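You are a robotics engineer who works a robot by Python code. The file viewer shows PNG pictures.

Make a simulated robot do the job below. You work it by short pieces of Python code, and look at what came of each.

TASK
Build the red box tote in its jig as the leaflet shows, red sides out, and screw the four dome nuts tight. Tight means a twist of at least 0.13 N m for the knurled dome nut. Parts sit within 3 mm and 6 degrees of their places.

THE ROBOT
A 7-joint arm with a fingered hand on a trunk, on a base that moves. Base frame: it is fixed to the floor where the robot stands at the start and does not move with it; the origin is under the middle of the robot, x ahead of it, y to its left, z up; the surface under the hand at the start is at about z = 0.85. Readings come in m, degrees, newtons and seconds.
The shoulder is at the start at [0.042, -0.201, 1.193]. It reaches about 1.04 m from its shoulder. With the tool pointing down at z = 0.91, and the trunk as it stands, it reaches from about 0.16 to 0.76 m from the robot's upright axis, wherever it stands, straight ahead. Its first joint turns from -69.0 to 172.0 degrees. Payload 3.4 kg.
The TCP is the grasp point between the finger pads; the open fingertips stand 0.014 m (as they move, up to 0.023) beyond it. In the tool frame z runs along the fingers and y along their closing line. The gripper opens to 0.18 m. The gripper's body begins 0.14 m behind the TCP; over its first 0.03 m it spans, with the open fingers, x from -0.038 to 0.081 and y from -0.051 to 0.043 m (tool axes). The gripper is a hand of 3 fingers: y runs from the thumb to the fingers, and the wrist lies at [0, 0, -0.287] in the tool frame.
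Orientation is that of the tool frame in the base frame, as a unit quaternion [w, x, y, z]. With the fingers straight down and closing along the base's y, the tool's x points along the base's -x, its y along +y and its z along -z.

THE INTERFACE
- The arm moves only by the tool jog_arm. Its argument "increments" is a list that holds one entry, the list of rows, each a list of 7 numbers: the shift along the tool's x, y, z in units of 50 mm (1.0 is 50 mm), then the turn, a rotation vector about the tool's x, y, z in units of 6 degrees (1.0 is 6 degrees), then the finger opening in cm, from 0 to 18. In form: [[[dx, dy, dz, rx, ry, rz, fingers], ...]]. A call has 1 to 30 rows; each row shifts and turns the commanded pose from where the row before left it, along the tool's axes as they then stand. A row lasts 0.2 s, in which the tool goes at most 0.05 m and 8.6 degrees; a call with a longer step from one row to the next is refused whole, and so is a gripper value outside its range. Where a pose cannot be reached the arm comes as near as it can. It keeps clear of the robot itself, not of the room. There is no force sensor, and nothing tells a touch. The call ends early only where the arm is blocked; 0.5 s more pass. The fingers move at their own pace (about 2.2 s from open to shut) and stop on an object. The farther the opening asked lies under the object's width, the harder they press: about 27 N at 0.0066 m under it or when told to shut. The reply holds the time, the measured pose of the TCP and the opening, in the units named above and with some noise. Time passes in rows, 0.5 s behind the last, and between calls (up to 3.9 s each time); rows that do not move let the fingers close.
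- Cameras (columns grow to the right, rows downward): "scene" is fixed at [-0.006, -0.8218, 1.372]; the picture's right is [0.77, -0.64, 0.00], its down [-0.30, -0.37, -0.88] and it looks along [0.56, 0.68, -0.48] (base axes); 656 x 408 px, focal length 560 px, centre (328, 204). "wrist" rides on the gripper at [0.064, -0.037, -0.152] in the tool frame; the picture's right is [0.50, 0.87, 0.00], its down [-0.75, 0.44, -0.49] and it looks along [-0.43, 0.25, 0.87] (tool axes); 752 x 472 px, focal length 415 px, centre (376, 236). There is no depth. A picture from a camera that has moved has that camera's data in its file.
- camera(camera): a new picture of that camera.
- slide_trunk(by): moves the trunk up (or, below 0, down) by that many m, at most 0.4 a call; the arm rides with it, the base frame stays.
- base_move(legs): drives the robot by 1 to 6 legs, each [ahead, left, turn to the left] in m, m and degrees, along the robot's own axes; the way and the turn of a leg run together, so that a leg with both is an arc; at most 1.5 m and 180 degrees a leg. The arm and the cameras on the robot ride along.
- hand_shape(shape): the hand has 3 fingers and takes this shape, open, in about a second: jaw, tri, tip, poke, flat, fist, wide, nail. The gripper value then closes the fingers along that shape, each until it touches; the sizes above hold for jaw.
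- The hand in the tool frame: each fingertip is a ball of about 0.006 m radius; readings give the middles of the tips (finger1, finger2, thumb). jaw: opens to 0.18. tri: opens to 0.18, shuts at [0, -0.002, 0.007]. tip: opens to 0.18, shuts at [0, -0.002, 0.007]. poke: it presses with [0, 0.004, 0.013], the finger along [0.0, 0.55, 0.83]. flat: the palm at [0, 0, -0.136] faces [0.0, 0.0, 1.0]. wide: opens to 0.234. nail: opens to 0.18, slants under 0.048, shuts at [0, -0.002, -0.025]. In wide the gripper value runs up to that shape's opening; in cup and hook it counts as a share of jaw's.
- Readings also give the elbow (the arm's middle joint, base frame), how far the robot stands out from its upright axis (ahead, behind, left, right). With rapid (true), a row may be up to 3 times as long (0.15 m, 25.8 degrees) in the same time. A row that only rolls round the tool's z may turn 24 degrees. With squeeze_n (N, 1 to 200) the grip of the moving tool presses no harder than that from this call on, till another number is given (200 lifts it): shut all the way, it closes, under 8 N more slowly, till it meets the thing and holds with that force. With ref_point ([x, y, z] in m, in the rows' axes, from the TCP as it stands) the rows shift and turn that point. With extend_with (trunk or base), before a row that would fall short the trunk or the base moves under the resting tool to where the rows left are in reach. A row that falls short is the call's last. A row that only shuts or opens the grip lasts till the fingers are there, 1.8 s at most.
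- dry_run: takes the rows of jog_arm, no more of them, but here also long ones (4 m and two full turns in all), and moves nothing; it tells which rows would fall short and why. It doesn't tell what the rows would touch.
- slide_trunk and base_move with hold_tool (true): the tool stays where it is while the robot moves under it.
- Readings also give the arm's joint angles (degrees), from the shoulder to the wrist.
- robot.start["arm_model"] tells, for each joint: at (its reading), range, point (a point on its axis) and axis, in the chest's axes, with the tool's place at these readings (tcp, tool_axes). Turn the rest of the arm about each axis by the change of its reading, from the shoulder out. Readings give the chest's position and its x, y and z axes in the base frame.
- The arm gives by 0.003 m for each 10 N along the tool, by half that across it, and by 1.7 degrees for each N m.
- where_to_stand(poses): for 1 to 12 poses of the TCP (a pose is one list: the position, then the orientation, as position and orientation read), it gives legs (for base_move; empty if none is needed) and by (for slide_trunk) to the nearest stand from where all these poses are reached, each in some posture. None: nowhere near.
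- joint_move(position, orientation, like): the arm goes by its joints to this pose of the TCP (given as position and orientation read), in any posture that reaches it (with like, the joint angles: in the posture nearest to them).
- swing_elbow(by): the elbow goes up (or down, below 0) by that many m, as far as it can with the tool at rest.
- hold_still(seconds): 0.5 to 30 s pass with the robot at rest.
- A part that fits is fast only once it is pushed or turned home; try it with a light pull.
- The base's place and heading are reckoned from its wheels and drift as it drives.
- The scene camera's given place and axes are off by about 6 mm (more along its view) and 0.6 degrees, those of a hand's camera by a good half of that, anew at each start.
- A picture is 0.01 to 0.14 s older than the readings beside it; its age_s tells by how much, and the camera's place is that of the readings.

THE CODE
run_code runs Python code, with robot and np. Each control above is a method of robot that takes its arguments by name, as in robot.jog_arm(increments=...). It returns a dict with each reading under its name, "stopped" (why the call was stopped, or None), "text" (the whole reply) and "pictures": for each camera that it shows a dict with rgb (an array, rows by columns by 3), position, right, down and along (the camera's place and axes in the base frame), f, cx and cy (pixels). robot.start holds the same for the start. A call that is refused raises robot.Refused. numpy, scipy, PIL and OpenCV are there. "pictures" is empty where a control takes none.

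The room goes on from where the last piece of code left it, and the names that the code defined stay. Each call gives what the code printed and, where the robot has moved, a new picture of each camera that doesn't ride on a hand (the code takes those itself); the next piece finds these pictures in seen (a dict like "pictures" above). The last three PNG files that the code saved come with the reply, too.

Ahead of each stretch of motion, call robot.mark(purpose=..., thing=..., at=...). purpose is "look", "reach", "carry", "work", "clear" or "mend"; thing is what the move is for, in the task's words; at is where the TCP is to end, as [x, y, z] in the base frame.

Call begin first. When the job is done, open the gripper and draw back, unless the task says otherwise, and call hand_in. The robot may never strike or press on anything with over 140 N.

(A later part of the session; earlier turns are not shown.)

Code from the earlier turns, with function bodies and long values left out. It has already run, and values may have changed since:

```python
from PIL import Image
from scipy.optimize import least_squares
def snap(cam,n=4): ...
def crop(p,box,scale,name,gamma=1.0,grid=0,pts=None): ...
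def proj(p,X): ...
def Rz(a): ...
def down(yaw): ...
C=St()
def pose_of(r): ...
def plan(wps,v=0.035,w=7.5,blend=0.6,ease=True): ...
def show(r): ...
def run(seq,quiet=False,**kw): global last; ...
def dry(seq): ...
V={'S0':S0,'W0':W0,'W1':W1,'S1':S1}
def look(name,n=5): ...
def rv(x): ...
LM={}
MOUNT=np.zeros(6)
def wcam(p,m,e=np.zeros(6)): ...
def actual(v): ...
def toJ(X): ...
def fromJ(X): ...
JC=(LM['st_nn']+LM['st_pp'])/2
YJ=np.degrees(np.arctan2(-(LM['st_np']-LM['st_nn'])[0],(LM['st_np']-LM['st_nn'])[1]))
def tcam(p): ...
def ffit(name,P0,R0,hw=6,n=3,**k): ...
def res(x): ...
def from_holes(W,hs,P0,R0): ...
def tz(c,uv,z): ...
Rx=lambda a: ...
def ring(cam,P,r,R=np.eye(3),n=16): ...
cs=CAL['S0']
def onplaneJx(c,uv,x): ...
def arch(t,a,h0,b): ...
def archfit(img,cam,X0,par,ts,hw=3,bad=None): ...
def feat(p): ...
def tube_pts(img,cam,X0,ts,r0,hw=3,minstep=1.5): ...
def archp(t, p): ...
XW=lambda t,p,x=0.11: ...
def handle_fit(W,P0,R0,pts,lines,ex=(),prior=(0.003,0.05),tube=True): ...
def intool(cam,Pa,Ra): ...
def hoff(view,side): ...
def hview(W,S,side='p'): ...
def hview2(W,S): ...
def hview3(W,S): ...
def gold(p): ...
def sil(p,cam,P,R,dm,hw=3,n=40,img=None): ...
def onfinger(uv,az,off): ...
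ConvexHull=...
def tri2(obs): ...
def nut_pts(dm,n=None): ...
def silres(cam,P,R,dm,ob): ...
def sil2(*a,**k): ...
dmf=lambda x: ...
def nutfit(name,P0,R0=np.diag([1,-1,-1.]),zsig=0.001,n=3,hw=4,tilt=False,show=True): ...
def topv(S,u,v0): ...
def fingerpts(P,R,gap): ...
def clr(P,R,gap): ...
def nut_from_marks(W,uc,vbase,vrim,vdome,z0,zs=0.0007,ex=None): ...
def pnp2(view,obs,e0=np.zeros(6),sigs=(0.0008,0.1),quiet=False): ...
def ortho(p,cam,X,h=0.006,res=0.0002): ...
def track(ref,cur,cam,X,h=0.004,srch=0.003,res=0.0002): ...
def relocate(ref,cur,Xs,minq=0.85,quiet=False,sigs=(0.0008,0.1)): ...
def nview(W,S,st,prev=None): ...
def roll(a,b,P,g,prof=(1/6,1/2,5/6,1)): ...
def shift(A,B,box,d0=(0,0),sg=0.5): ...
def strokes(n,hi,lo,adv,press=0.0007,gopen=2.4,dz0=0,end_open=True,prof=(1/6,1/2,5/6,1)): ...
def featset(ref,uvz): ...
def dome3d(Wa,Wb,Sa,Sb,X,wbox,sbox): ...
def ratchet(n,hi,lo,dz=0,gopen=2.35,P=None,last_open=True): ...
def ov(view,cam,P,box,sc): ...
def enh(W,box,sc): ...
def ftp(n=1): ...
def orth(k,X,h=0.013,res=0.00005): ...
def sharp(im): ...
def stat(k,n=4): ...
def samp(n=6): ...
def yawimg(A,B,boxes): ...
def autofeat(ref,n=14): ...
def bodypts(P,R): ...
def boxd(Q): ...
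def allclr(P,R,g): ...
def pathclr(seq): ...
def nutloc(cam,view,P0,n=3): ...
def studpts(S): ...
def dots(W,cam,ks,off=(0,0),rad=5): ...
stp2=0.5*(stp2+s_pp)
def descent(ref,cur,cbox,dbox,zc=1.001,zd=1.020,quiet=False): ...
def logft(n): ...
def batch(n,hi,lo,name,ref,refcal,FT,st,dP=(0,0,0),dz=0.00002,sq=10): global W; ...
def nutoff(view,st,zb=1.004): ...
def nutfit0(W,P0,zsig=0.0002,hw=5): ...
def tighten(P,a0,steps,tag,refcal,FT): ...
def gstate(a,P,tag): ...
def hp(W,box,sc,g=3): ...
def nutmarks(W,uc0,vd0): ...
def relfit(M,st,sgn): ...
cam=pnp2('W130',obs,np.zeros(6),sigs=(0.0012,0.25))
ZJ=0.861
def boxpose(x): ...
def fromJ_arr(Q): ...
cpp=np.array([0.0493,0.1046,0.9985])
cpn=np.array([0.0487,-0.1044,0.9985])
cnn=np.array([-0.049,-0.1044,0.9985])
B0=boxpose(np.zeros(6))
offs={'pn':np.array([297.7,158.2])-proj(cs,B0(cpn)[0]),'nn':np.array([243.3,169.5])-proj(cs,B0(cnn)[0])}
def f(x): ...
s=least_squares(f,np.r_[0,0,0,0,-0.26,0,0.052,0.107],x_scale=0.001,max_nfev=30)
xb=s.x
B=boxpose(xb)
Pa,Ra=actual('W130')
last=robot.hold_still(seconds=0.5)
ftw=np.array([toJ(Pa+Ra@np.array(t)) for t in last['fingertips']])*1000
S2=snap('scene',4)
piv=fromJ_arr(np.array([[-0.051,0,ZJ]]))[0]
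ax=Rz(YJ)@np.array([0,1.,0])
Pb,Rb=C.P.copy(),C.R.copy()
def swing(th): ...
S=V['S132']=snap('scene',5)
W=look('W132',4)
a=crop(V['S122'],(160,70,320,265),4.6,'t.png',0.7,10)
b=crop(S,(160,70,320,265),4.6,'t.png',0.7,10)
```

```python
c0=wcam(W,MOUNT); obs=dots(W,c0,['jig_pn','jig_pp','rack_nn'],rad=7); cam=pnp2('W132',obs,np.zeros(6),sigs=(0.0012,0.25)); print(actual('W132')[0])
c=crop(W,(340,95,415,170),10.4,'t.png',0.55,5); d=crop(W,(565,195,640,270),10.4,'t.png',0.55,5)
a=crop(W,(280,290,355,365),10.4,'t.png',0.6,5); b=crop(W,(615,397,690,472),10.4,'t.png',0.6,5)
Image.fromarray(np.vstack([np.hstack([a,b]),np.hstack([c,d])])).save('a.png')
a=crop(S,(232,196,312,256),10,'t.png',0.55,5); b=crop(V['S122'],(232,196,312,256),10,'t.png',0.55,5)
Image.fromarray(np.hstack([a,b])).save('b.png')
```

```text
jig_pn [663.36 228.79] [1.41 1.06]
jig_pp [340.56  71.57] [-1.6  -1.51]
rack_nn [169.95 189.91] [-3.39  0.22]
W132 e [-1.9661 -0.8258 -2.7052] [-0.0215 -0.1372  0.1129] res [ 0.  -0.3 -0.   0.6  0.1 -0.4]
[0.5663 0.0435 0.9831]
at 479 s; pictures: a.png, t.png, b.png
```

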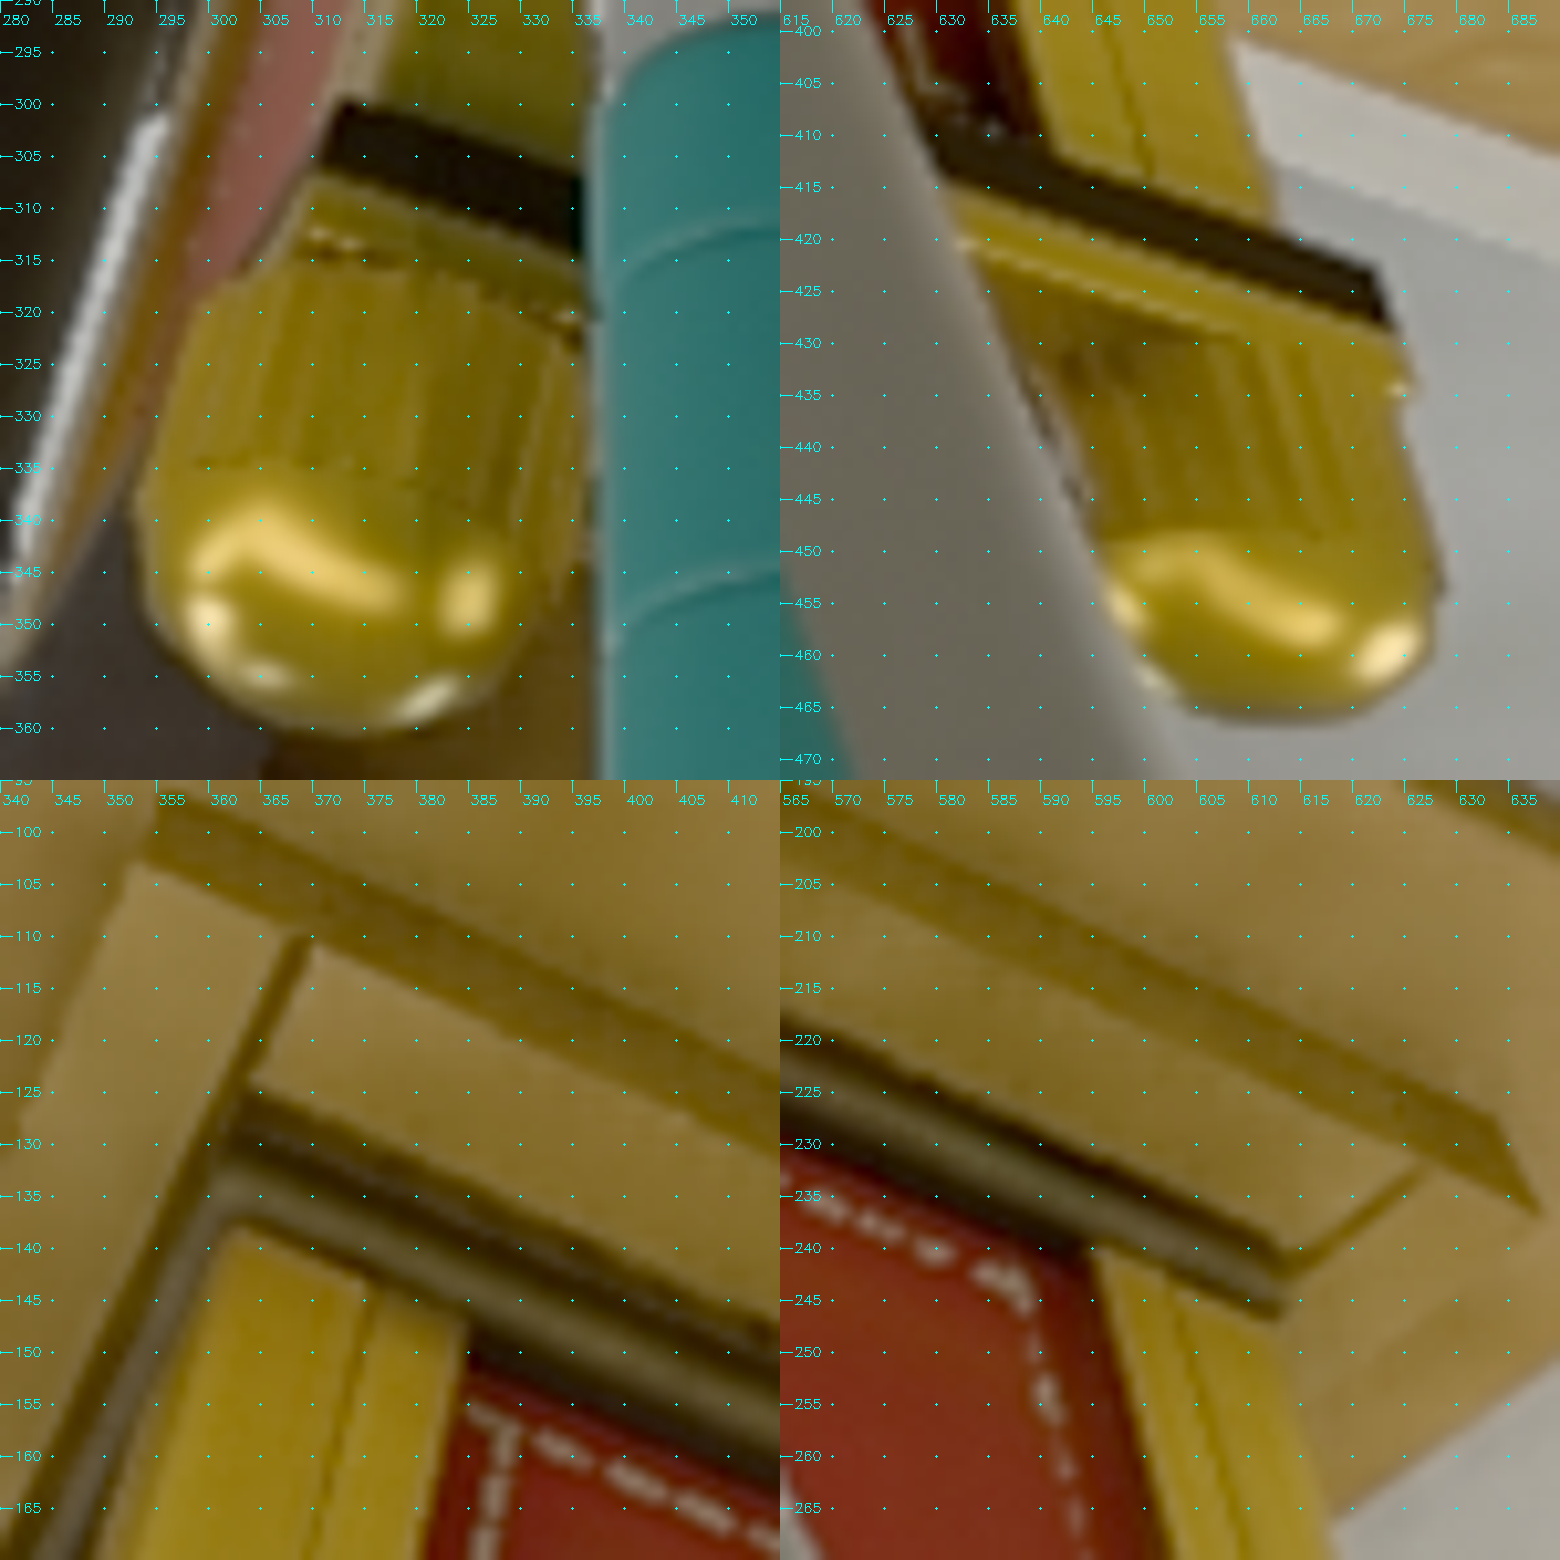

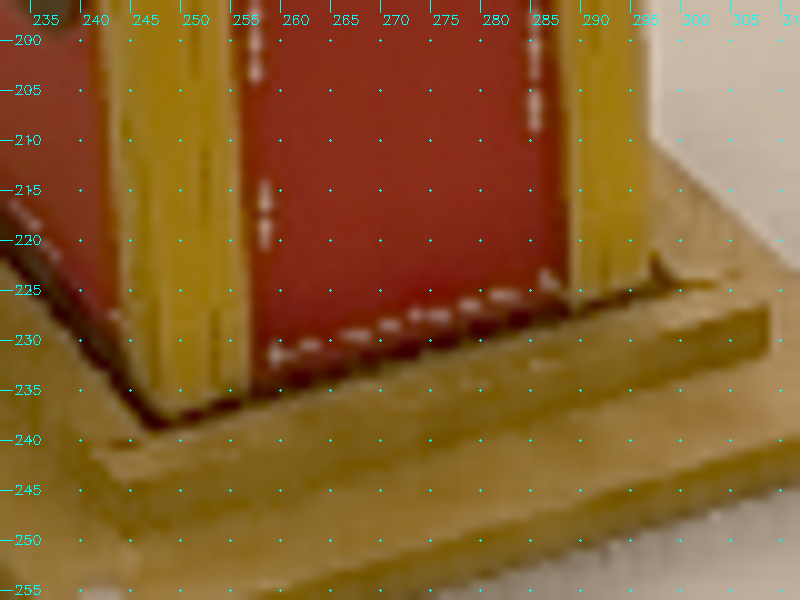

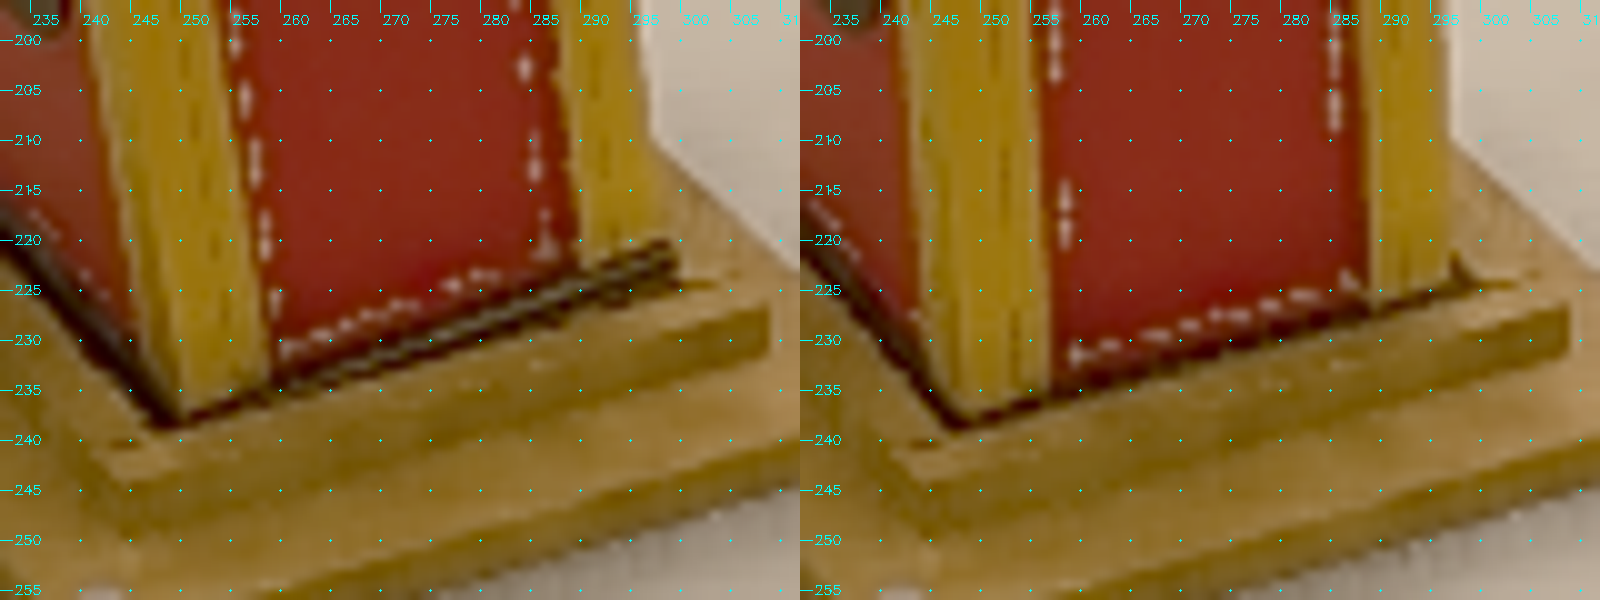

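```python
def f(x):
    B=boxpose(x); bx,by=0.0485,0.1035
    o=[(proj(cam,B(cpp)[0])-[313,299.4])/0.5,(proj(cam,B(cpn)[0])-[671.8,422.6])/0.5,(proj(cs,B(cpn)[0])+offs['pn']-np.array(SPN))/0.4,(proj(cs,B(cnn)[0])+offs['nn']-np.array(SNN))/0.4,
       (proj(cam,B([bx,by,ZJ+0.003])[0])-[361.5,133.5])/1.5,(proj(cam,B([bx,-by,ZJ+0.003])[0])-[613.5,244])/1.5,
       (B([[-bx,by,ZJ],[-bx,-by,ZJ]])[:,2]-ZJ)/0.001]
    return np.concatenate(o)
d1,_=shift(V['S122'],S,(290,152,302,163),d0=(-5,-3)); d2,_=shift(V['S122'],S,(238,163,250,175),d0=(-3.5,0)); print(d1,d2)
SPN=np.array([297.7,158.2])+d1; SNN=np.array([243.3,169.5])+d2
s=least_squares(f,np.r_[0,0,0,0,-0.07,0],x_scale=0.001,max_nfev=30); xb=s.x
print('shift mm',(xb[:3]*1000).round(1),'rot',np.degrees(xb[3:6]).round(1),'res',s.fun.round(1)); B=boxpose(xb)
DM2=[0.0088,0.0098,0.005,0.0084]
ims=[]
for cor,rel,px,box in((cpp,(-0.0081,-0.0071),(313,299.4),(280,290,355,365)),(cpn,(-0.0075,0.0069),(671.8,422.6),(615,397,690,472))):
    d0=np.array(px)-proj(cam,B(cor)[0]); pts=[]
    Q=np.r_[cor[:2]+rel,1.0045]+nut_pts(DM2); U=proj(cam,B(Q))+d0
    pts=np.vstack([U[ConvexHull(U).vertices][::2],U[72:144:4]])
    edge=np.array([cor+[0,-np.sign(cor[1])*t,dz] for t in np.arange(0,0.02,0.002) for dz in(0,0.003,0.006)])
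    ims.append(crop(W,box,10.4,'t.png',0.6,0,np.vstack([pts,proj(cam,B(edge))+d0])))
Image.fromarray(np.hstack(ims)).save('a.png')
```

```text
[-4.3932 -2.9998] [-4.2879  1.4426]
shift mm [-4.6 -0.9 -0.4] rot [ 0.3 -2.9  0.8] res [-2.3 -1.3  4.7  1.8 -2.8  5.1 -3.2  2.2 -0.9  0.1 -3.  -0.8  0.4 -0.8]
at 479 s; pictures: t.png, a.png
```

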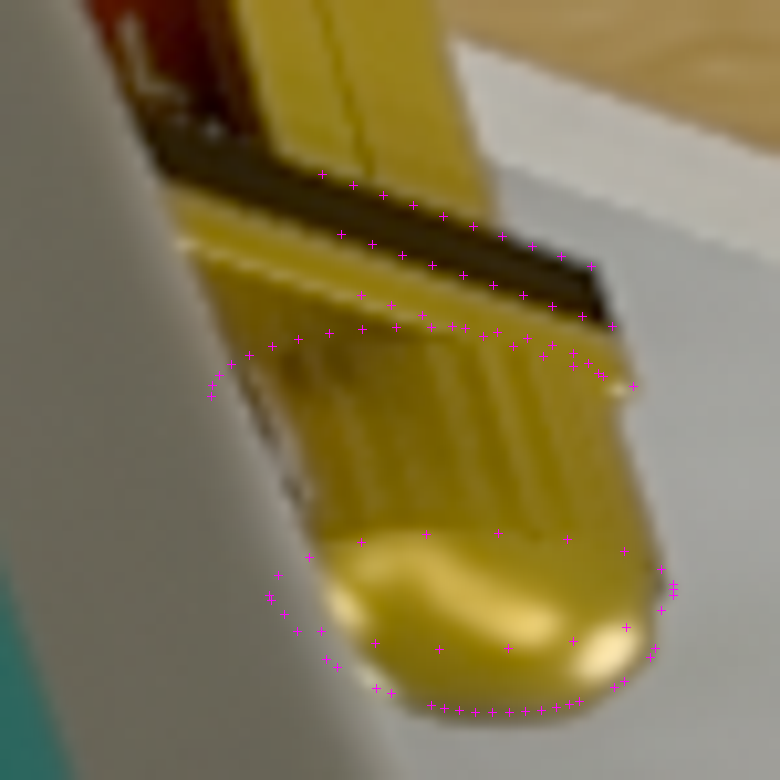

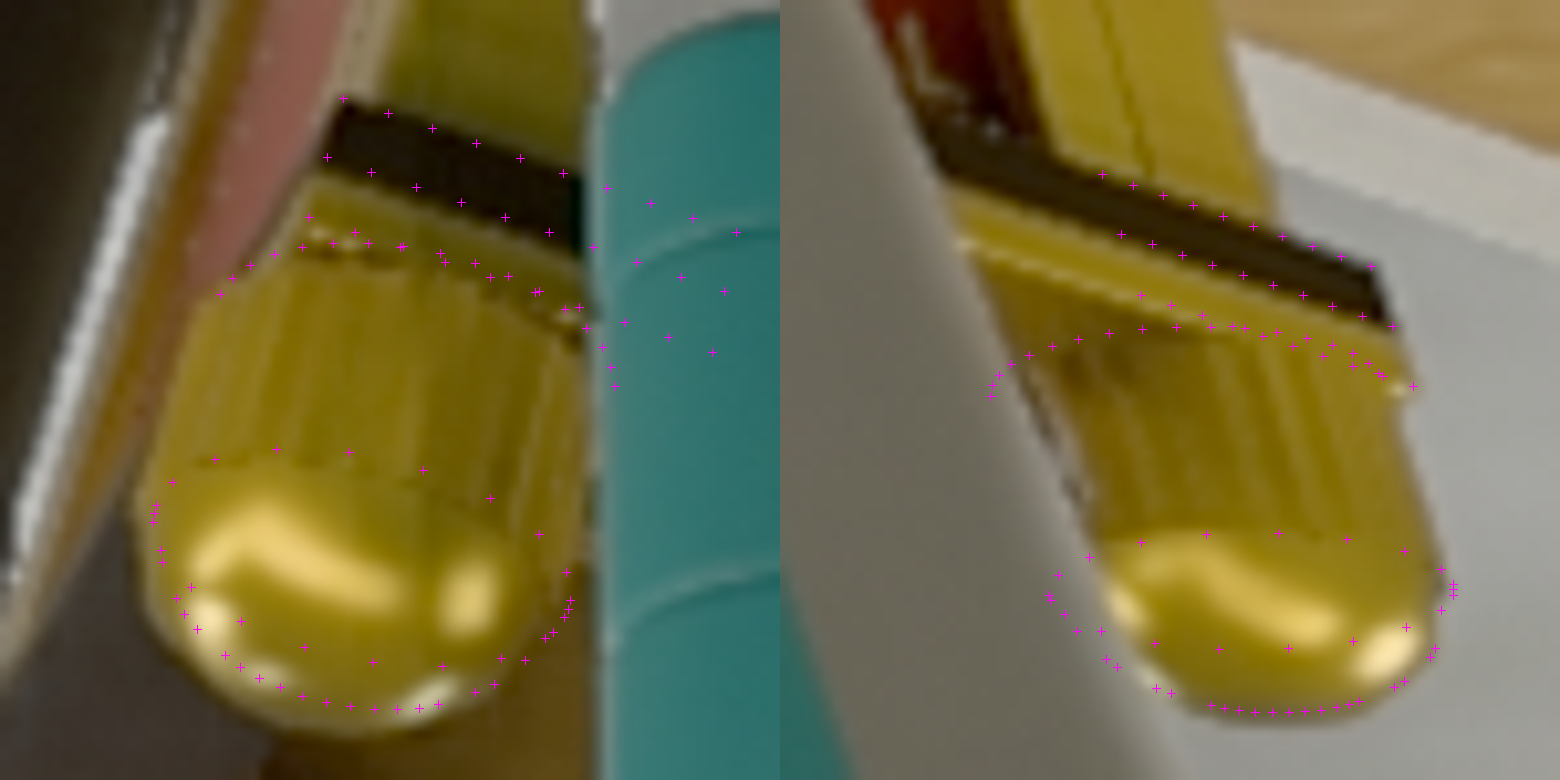

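```python
for nm,uv,z in(('base pp',(362,133.5),0.872),('base pn',(613,244),0.872),('post pn foot outer',(611,246.8),0.875),('post pn foot inner',(595.5,239.5),0.875),('post pp foot',(362.5,137.5),0.875),('wall in pp',(363.5,125),0.869),('wall out pp',(370,110),0.869),('wall out pn',(628,232),0.869)):
    print(nm,(toJ(tz(cam,np.array(uv,float),z))*1000).round(1))
print('tri post foot',toJ(tri2([(cam,np.array([611,246.8])),(cs,np.array([297.5,220.3])-offs['pn'])])[0] if isinstance(tri2([(cam,np.array([611,246.8])),(cs,np.array([297.5,220.3])-offs['pn'])]),tuple) else tri2([(cam,np.array([611,246.8])),(cs,np.array([297.5,220.3])-offs['pn'])]))*1000)
print({k:(toJ(LM[k])*1000).round(0) for k in LM if k[:4] in('boar','jig_')})
print(toJ(C.P)*1000)
```

```text
base pp [ 44.3 103.2 872. ]
base pn [  47.8 -102.7  872. ]
post pn foot outer [  46.7 -100.8  875. ]
post pn foot inner [ 46.8 -86.1 875. ]
post pp foot [ 43.5 102.1 875. ]
wall in pp [ 48.8 104.5 869. ]
wall out pp [ 60.4 104.9 869. ]
wall out pn [  60.4 -105.4  869. ]
[ 0.5029 -0.1408  0.8774] [array([ 0.3, -0.1]), array([-0.1, -0. ])]
[ 0.5029 -0.1408  0.8774] [array([ 0.3, -0.1]), array([-0.1, -0. ])]
tri post foot [ 48.2881 -98.6594 877.3715]
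{'board_nn': array([-122., -455.,  859.]), 'board_np': array([-122., -210.,  859.]), 'board_pn': array([ 191., -455.,  859.]), 'board_pp': array([ 190., -209.,  859.]), 'jig_nn': array([ -72., -132.,  861.]), 'jig_np': array([-72., 131., 861.]), 'jig_pn': array([  71., -132.,  861.]), 'jig_pp': array([ 71., 131., 861.])}
[ 78.1512  92.9288 986.5653]
at 479 s; pictures: none, as the robot has not moved
```

```python
R3=down(139.9); PUSH=fromJ([0.149,-0.094,0.8895])
robot.mark(purpose='mend',thing='box tote',at=[float(x) for x in PUSH])
Rm=rv(ax*np.radians(8))@down(160)
wps=[(fromJ([0.112,0.08,0.992]),Rm,3.2),(fromJ([0.155,0.005,0.965]),down(148),10),(fromJ([0.170,-0.08,0.915]),R3,18),(fromJ([0.1555,-0.094,0.8895]),R3,18,0.012)]
seq=plan(wps,blend=0.6)
for s_ in seq:
    rb=s_[2]*0.005+0.006; tip=s_[0]+s_[1]@np.array([-0.866*rb,0.5*rb,0.007]); print((toJ(s_[0])*1000).round(0),round(s_[2],1),'f2 tip',(toJ(tip)*1000).round(0),allclr(*s_))
dry(seq)
run(seq,squeeze_n=200); print(last['fingertips'])
W=look('W133',4); S=V['S133']=snap('scene',5)
c0=wcam(W,MOUNT)
crop(W,(0,0,752,472),1.8,'b.png',0.7,40,[proj(c0,LM[k]) for k in LM if k[:4] in('boar','jig_') and (LM[k]-c0['position'])@c0['along']>0.05])
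crop(S,(250,180,340,250),11,'a.png',0.6,5);
```

```text
[ 87.  89. 988.] 0.9 f2 tip [ 76.  85. 983.] [ 15.  14. 163.  68. 134.]
[102.  83. 990.] 2.3 f2 tip [ 85.  76. 986.] [ 16.  20. 156.  70. 136.]
[116.  71. 988.] 4.0 f2 tip [ 91.  62. 984.] [ 18.  22. 145.  69. 135.]
[127.  54. 982.] 5.6 f2 tip [ 94.  44. 978.] [ 25.  21. 128.  65. 130.]
[137.  36. 976.] 7.2 f2 tip [ 96.  26. 971.] [ 38.  21. 112.  62. 125.]
[147.  18. 969.] 8.9 f2 tip [ 98.   9. 964.] [ 48.  22.  97.  62. 121.]
[155.  -0. 961.] 10.5 f2 tip [ 97.  -8. 955.] [ 52.  20.  82.  65. 115.]
[159. -17. 952.] 12.1 f2 tip [ 93. -24. 945.] [ 38.  16.  67.  68. 109.]
[162. -35. 942.] 13.7 f2 tip [ 88. -40. 935.] [ 26.  11.  53.  69. 103.]
[165. -52. 931.] 15.4 f2 tip [ 82. -56. 924.] [20.  5. 40. 71. 98.]
[168. -69. 921.] 16.9 f2 tip [ 77. -70. 914.] [22.  0. 31. 74. 93.]
[167. -81. 912.] 17.8 f2 tip [ 72. -81. 905.] [30. -5. 30. 75. 87.]
[163. -87. 902.] 18.0 f2 tip [ 67. -87. 895.] [ 37. -10.  31.  71.  79.]
[158. -91. 894.] 18.0 f2 tip [ 62. -91. 887.] [ 42. -15.  33.  67.  71.]
[155. -94. 890.] 18 f2 tip [ 60. -94. 882.] [ 45. -12.  34.  65.  66.]
15 rows: every row is in reach
fingertips at the last pose, as now bent (base frame): [[0.598, -0.147, 0.887], [0.618, -0.145, 0.884], [0.607, -0.16, 0.884]]
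t 483.4 P [ 0.6113 -0.1552  0.8895] err mm [ 2.1 -0.2  0. ] rot err [-0.11  0.04  0.22] yaw 140.1 gap 0.1501 q [72.4, 51.6, -81.0, 72.8, -99.5, 81.8, -29.2] stopped None
[[0.0687, 0.0401, 0.0081], [-0.0688, 0.0396, 0.0078], [-0.0003, -0.0797, 0.0071]]
at 484 s; pictures: scene, b.png, a.png
```

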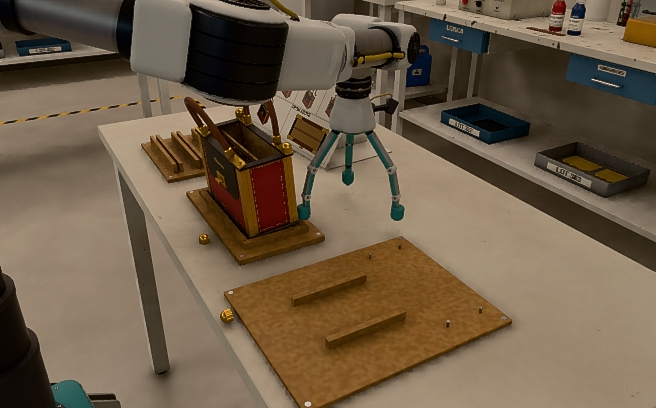

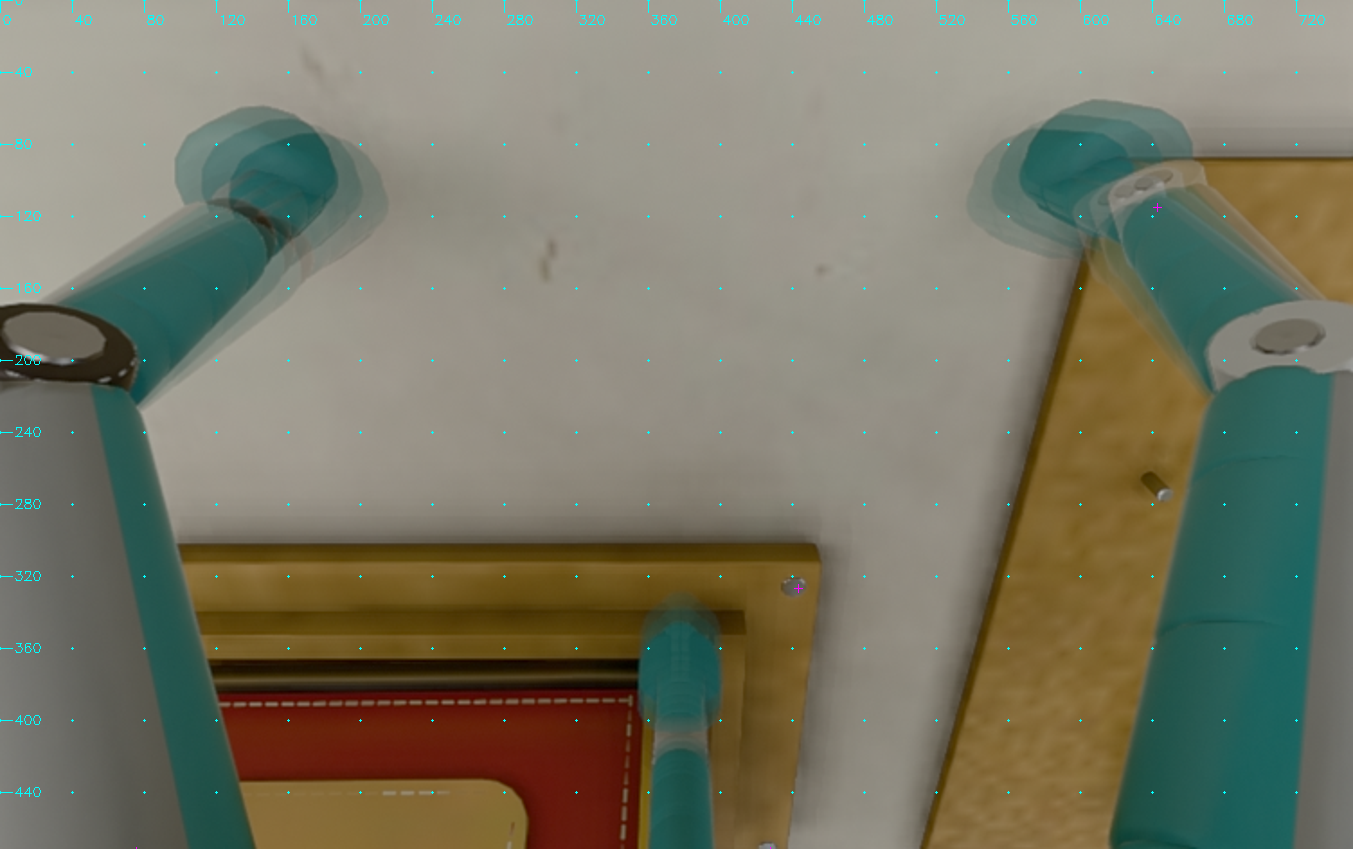

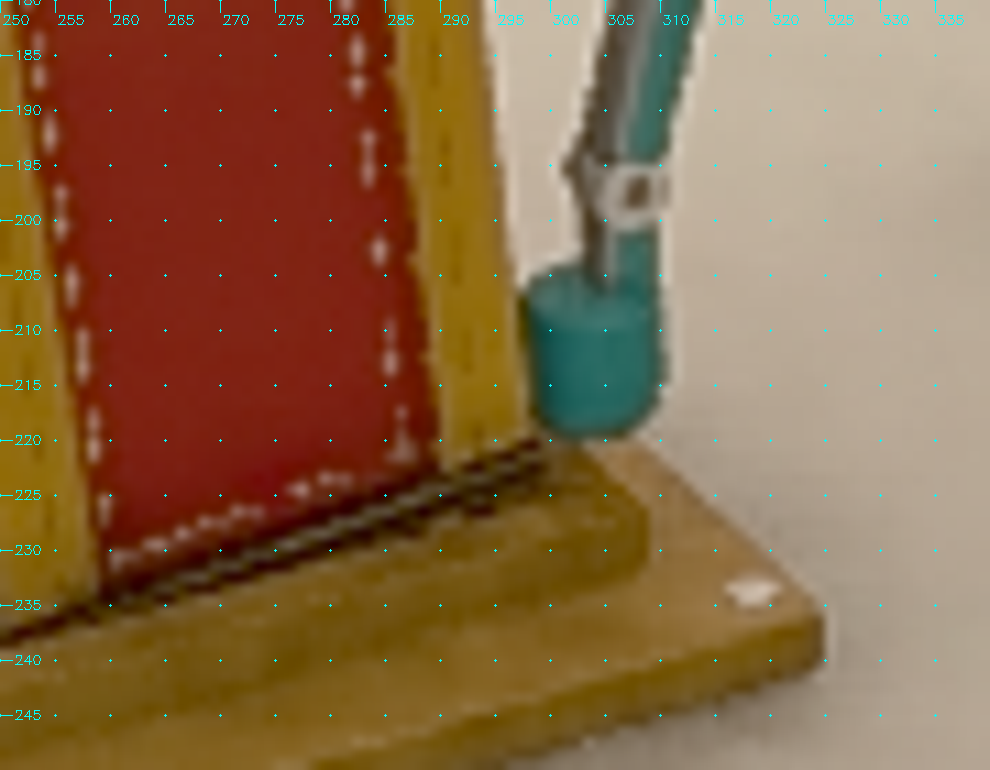

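```python
ex_=Rz(YJ)@np.array([1.,0,0]); P0=C.P.copy(); tot=0
for st in (0.0055,0.002,0.002,0.0015):
    run([(P0-ex_*(tot+st*0.5),R3,18),(P0-ex_*(tot+st),R3,18)],quiet=True); tot+=st
    S=snap('scene',3); ft=np.array(last['fingertips']); Pr,Rr=pose_of(last)
    dt,q=shift(V['S133'],S,(281,141,296,160),d0=(0,-1)); dt2,q2=shift(V['S133'],S,(281,141,296,160),d0=(4,2)); db,qb=shift(V['S133'],S,(244,222,264,242),d0=(0,-1))
    print(round(tot*1000,1),'tip J',(toJ(Pr+Rr@ft[1])*1000).round(1),'top',dt.round(2),round(q,2),dt2.round(2),round(q2,2),'foot',db.round(2))
    if q2>0.9 and dt2[0]>2: print('dropped'); break
    if q>0.9 and dt[0]<-2.2: print('tilting'); break
V['S134']=S
a=crop(V['S133'],(160,70,330,265),4.4,'t.png',0.7,10); b=crop(S,(160,70,330,265),4.4,'t.png',0.7,10)
Image.fromarray(np.hstack([a,b])).save('a.png')
```

```text
5.5 tip J [ 58.2 -95.2 883. ] top [-0.04  0.08] 0.99 [2.24 1.26] 0.63 foot [-0.06  0.03]
7.5 tip J [ 53.4 -94.7 881.3] top [0.81 0.5 ] 0.58 [5.07 2.79] 0.93 foot [-0.92  0.24]
dropped
at 486 s; pictures: scene, t.png, a.png
```

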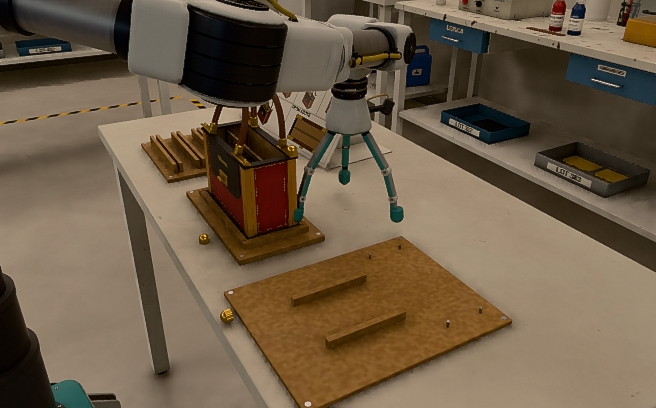

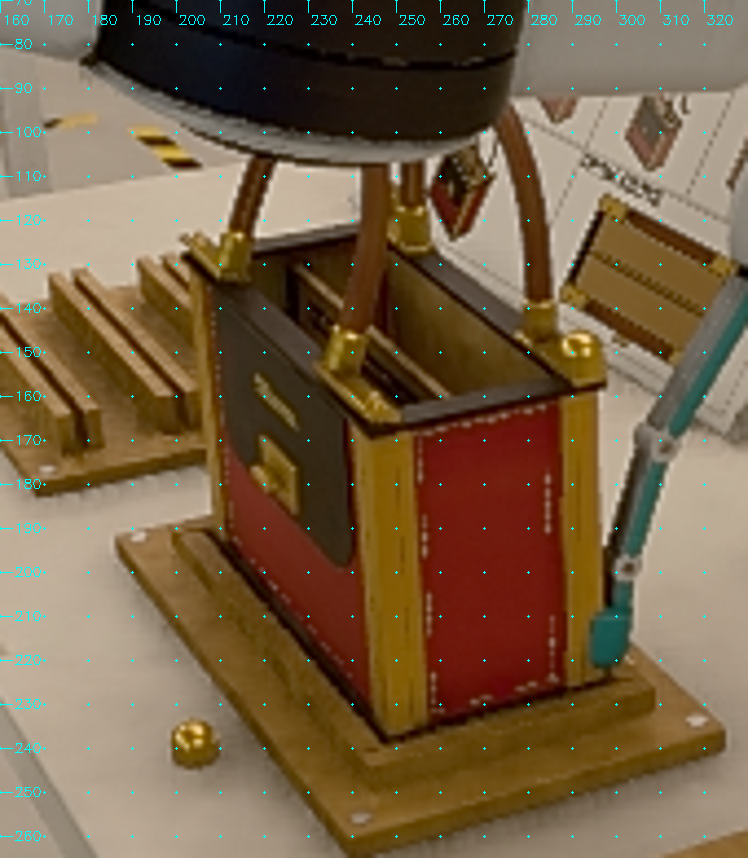

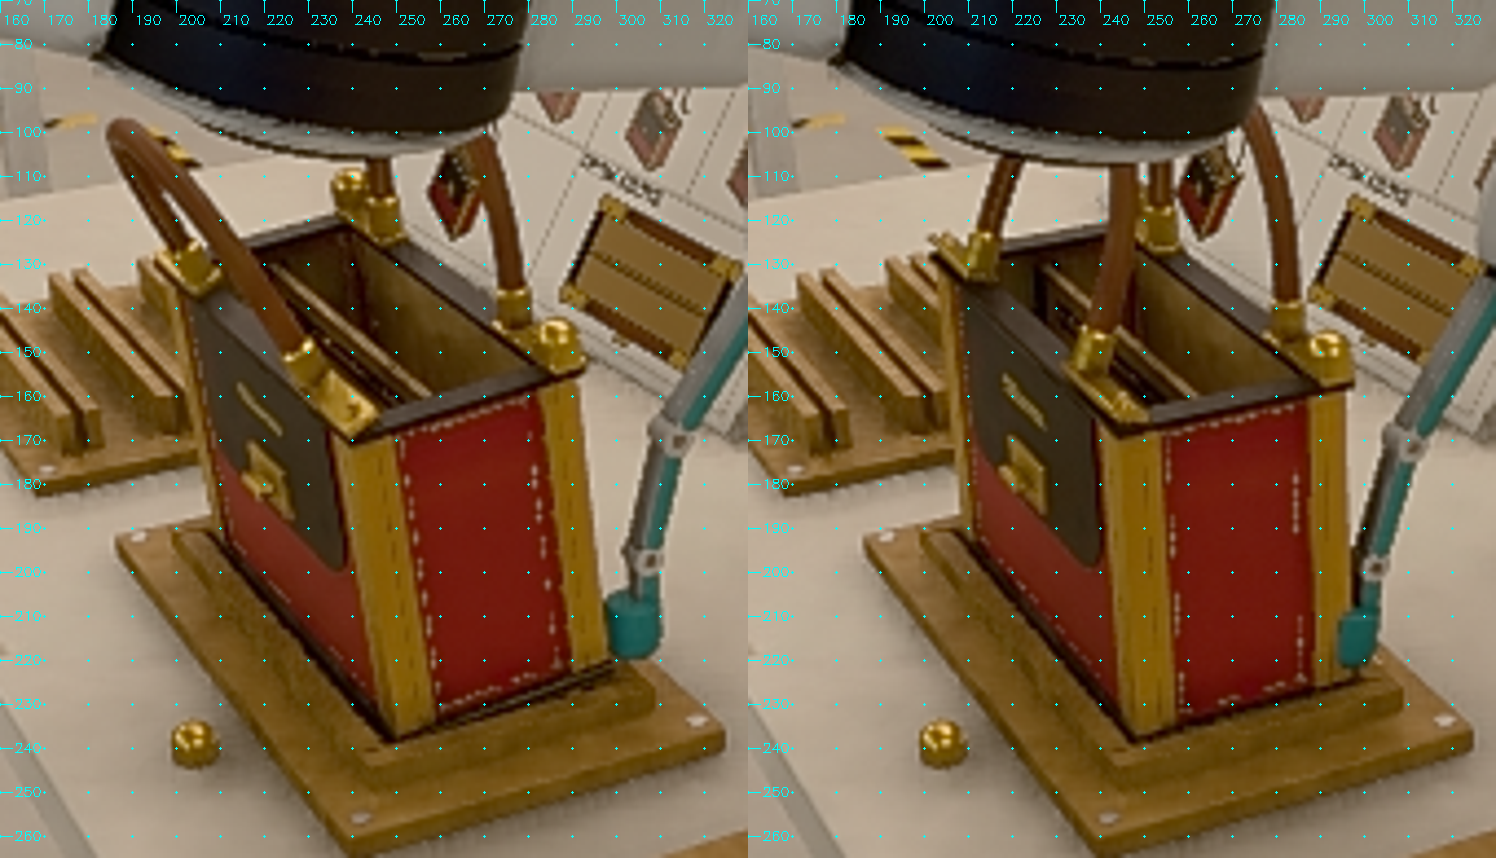

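```python
print(toJ(stp2)*1000); N2=fromJ([0.0393,0.0945,1.0108]); NUTS_ON=['st_pn']
bias=np.array([0.0012,0.0009,0]); T=np.r_[N2[:2],1.0175]-bias
robot.mark(purpose='reach',thing='dome nut',at=[float(x) for x in T])
wps=[(fromJ([0.162,-0.092,0.905]),R3,15,0.02),(fromJ([0.145,-0.02,0.995]),down(158),7.5,0.04),(fromJ([0.105,0.085,1.05]),down(176),3.2,0.04),(T+[0.008,0.008,0.028],down(181),3.0,0.03),(T+[0,0,0.018],down(181),3.0,0.015),(T,down(181),2.9,0.009)]
seq=plan(wps,blend=0.55)
for s_ in seq: print((toJ(s_[0])*1000).round(0),round(s_[2],1),allclr(*s_))
run(seq,squeeze_n=200); print(ftp())
W=look('W135',5); S=V['S135']=snap('scene',5)
c0=wcam(W,MOUNT); obs=dots(W,c0,['jig_pn','jig_pp','rack_nn'],rad=6); cam=pnp2('W135',obs,np.zeros(6),sigs=(0.0012,0.25)); print(actual('W135')[0],C.P)
Image.fromarray(np.hstack([crop(V[k],(340,160,415,240),9,'t.png',0.6,5) for k in ('Y0','W135')])).save('a.png')
a=crop(V['S113'],(180,75,310,260),5.4,'t.png',0.7,10); b=crop(S,(180,75,310,260),5.4,'t.png',0.7,10)
Image.fromarray(np.hstack([a,b])).save('b.png')
```

```text
[  40.754    95.0201 1010.8022]
[152. -93. 894.] 17.1 [ 41. -13.  30.  62.  65.]
[158. -91. 903.] 15.6 [40. -3. 30. 68. 75.]
[159. -81. 918.] 13.9 [32.  7. 25. 69. 85.]
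[156. -66. 937.] 12.3 [24. 12. 24. 66. 96.]
[152. -50. 957.] 10.7 [ 22.  17.  33.  64. 110.]
[148. -34. 977.] 9.0 [ 24.  22.  45.  64. 125.]
[142. -15. 996.] 7.5 [ 26.  29.  61.  66. 141.]
[ 132.   15. 1013.] 6.1 [ 21.  38.  86.  71. 154.]
[ 119.   47. 1030.] 4.8 [ 16.  46. 117.  83. 168.]
[ 105.   76. 1044.] 3.6 [ 14.  49. 146.  98. 181.]
[  82.   91. 1048.] 3.1 [  7.  40. 160. 101. 184.]
[  57.   98. 1046.] 3.0 [ 18.  35. 166.  98. 182.]
[  42.   97. 1039.] 3.0 [ 23.  29. 165.  90. 176.]
[  39.   94. 1030.] 3.0 [ 23.  20. 160.  81. 167.]
[  38.   93. 1022.] 2.9 [ 23.  12. 158.  73. 159.]
[  38.   93. 1018.] 2.9 [ 23.   7. 158.  69. 154.]
t 489.2 P [0.5273 0.0494 1.0156] err mm [ 0.7 -0.7 -1.9] rot err [-0.23 -0.12  0.15] yaw -178.9 gap 0.0302 q [83.4, 41.1, -80.9, 97.4, -95.3, 95.3, -35.7] stopped None
('rad', array([20.1, 20.8, 21.4]), 'az', array([ 31., 149., -88.]), 'z', array([6.8, 6.9, 6.9]))
jig_pn [594.88 262.38] [3.48 2.75]
jig_pp [366.87  47.43] [2.39 0.33]
rack_nn [135.93 131.42] [1.96 0.02]
W135 e [-0.5647  0.09   -1.6931] [0.5096 0.0501 0.0696] res [-0.1 -0.3  0.1  0.3 -0.  -0.1]
[0.5267 0.0489 1.0134] [0.5266 0.0501 1.0175]
at 489 s; pictures: scene, a.png, t.png, b.png
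```

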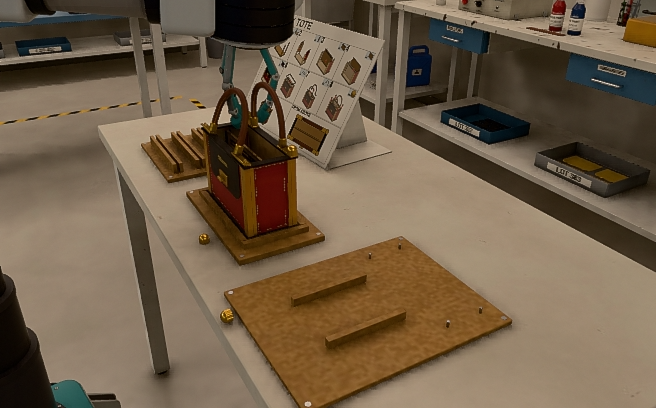

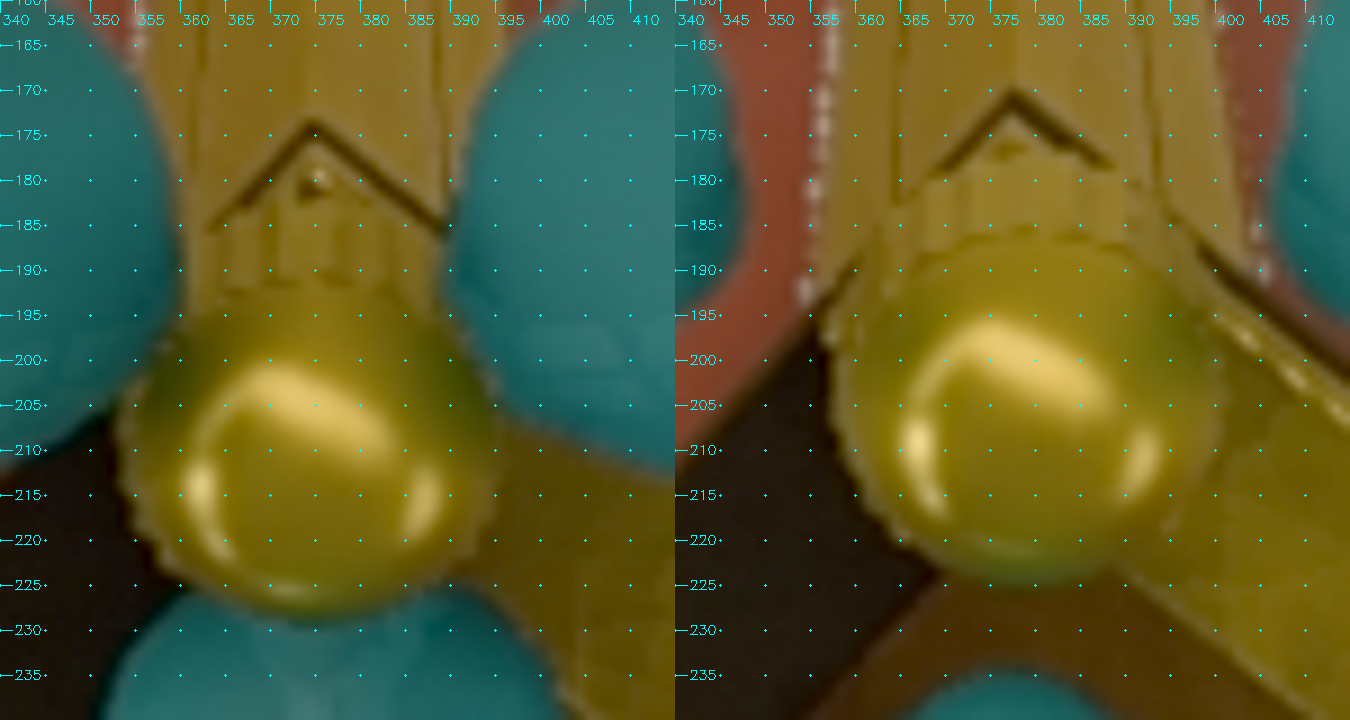

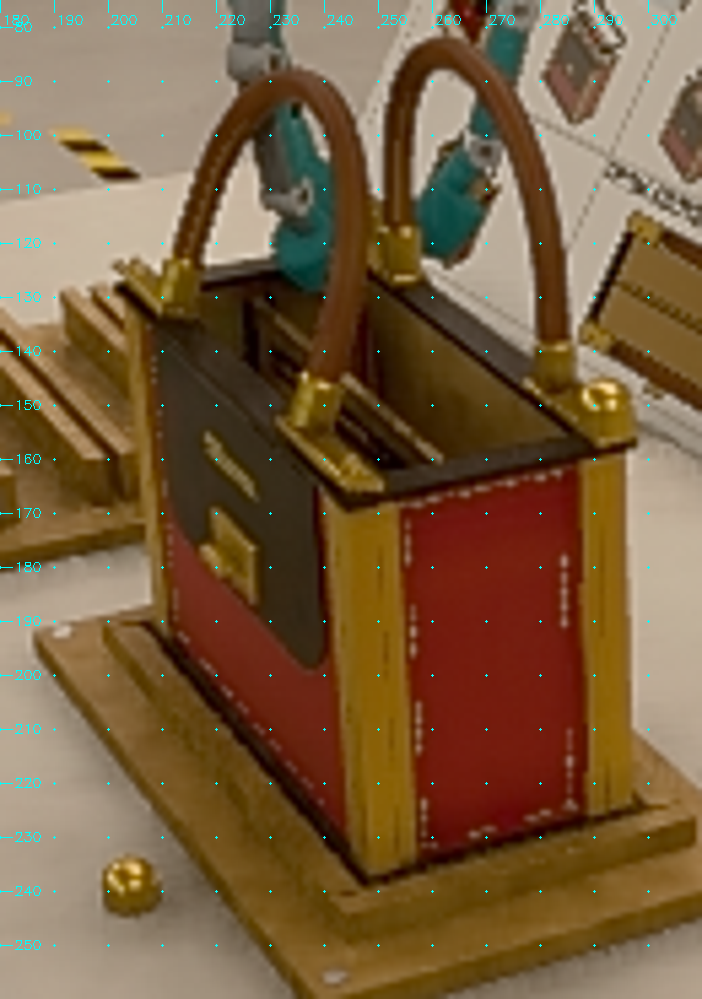

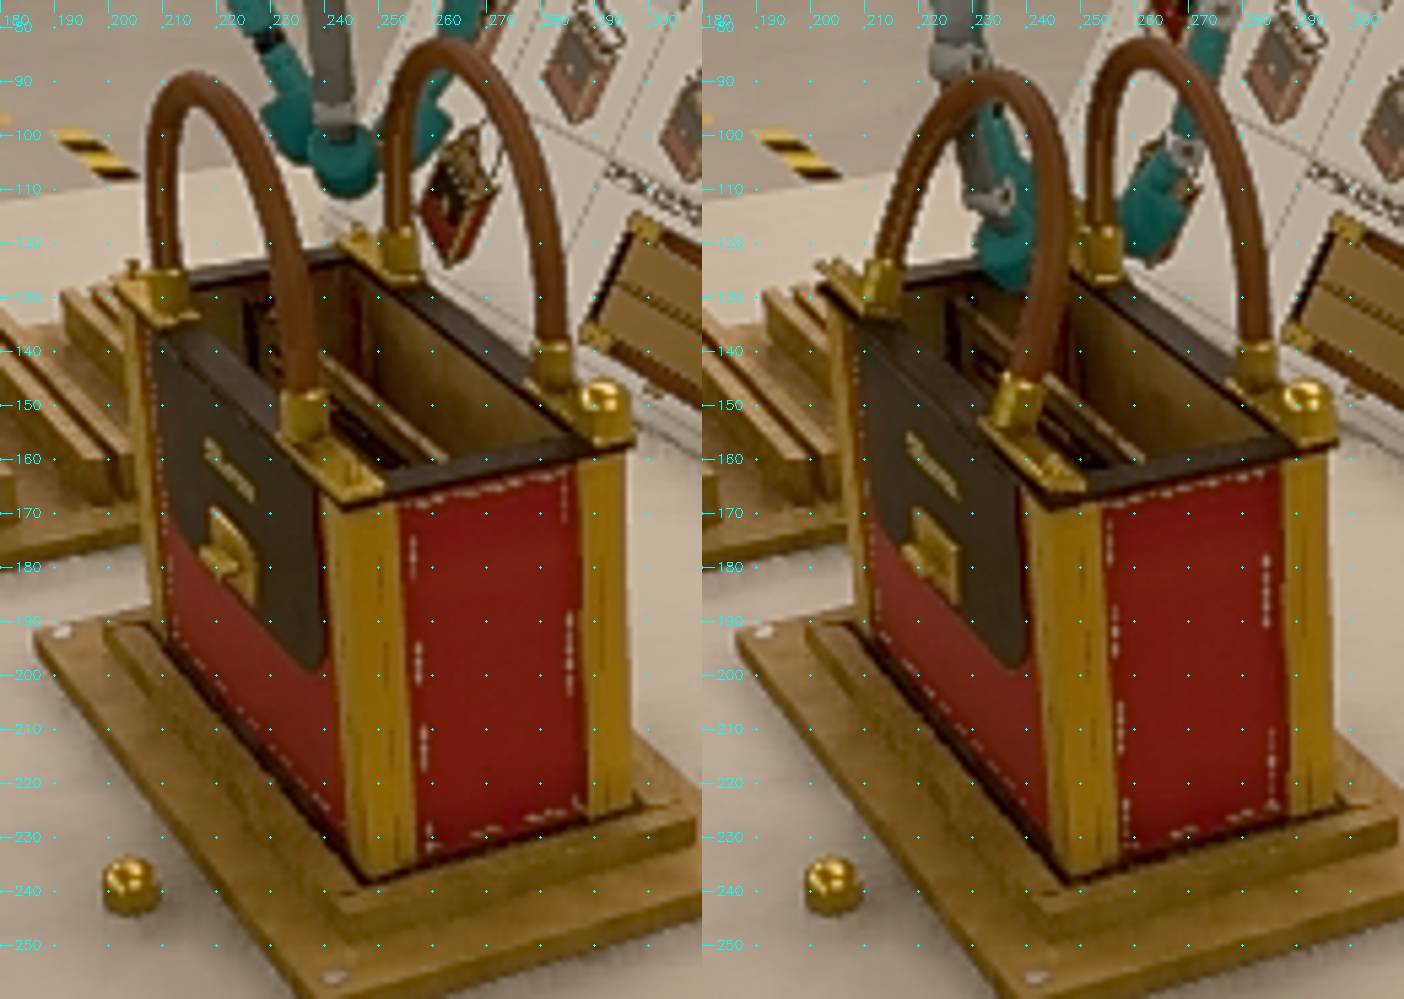

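```python
robot.mark(purpose='work',thing='dome nut',at=[float(x) for x in C.P])
P=C.P+[0.0016,-0.0002,0]; a=181
run([(P,down(a),2.5),(P,down(a),1.2),(P,down(a),1.2)],squeeze_n=200,quiet=True); print(last['finger_gap']); Rc,gaps,lag=gstate(a,P,'Z0')
look('Z0b',4)
Image.fromarray(np.hstack([crop(V[k],(340,160,415,240),9,'t.png',0.6,5) for k in ('X0','Z0b')])).save('a.png')
```

```text
0.0192
psi 181 lag 0.26 0.24 err [ 0.1  1.6 -0.9] R 9.4 centre [ 2.2 -0.3] gaps [136.  73. 150.] side [1.5 4.5 0.1] z [5.  4.  3.3] j7+psi 144.9
at 491 s; pictures: scene, t.png, a.png
```

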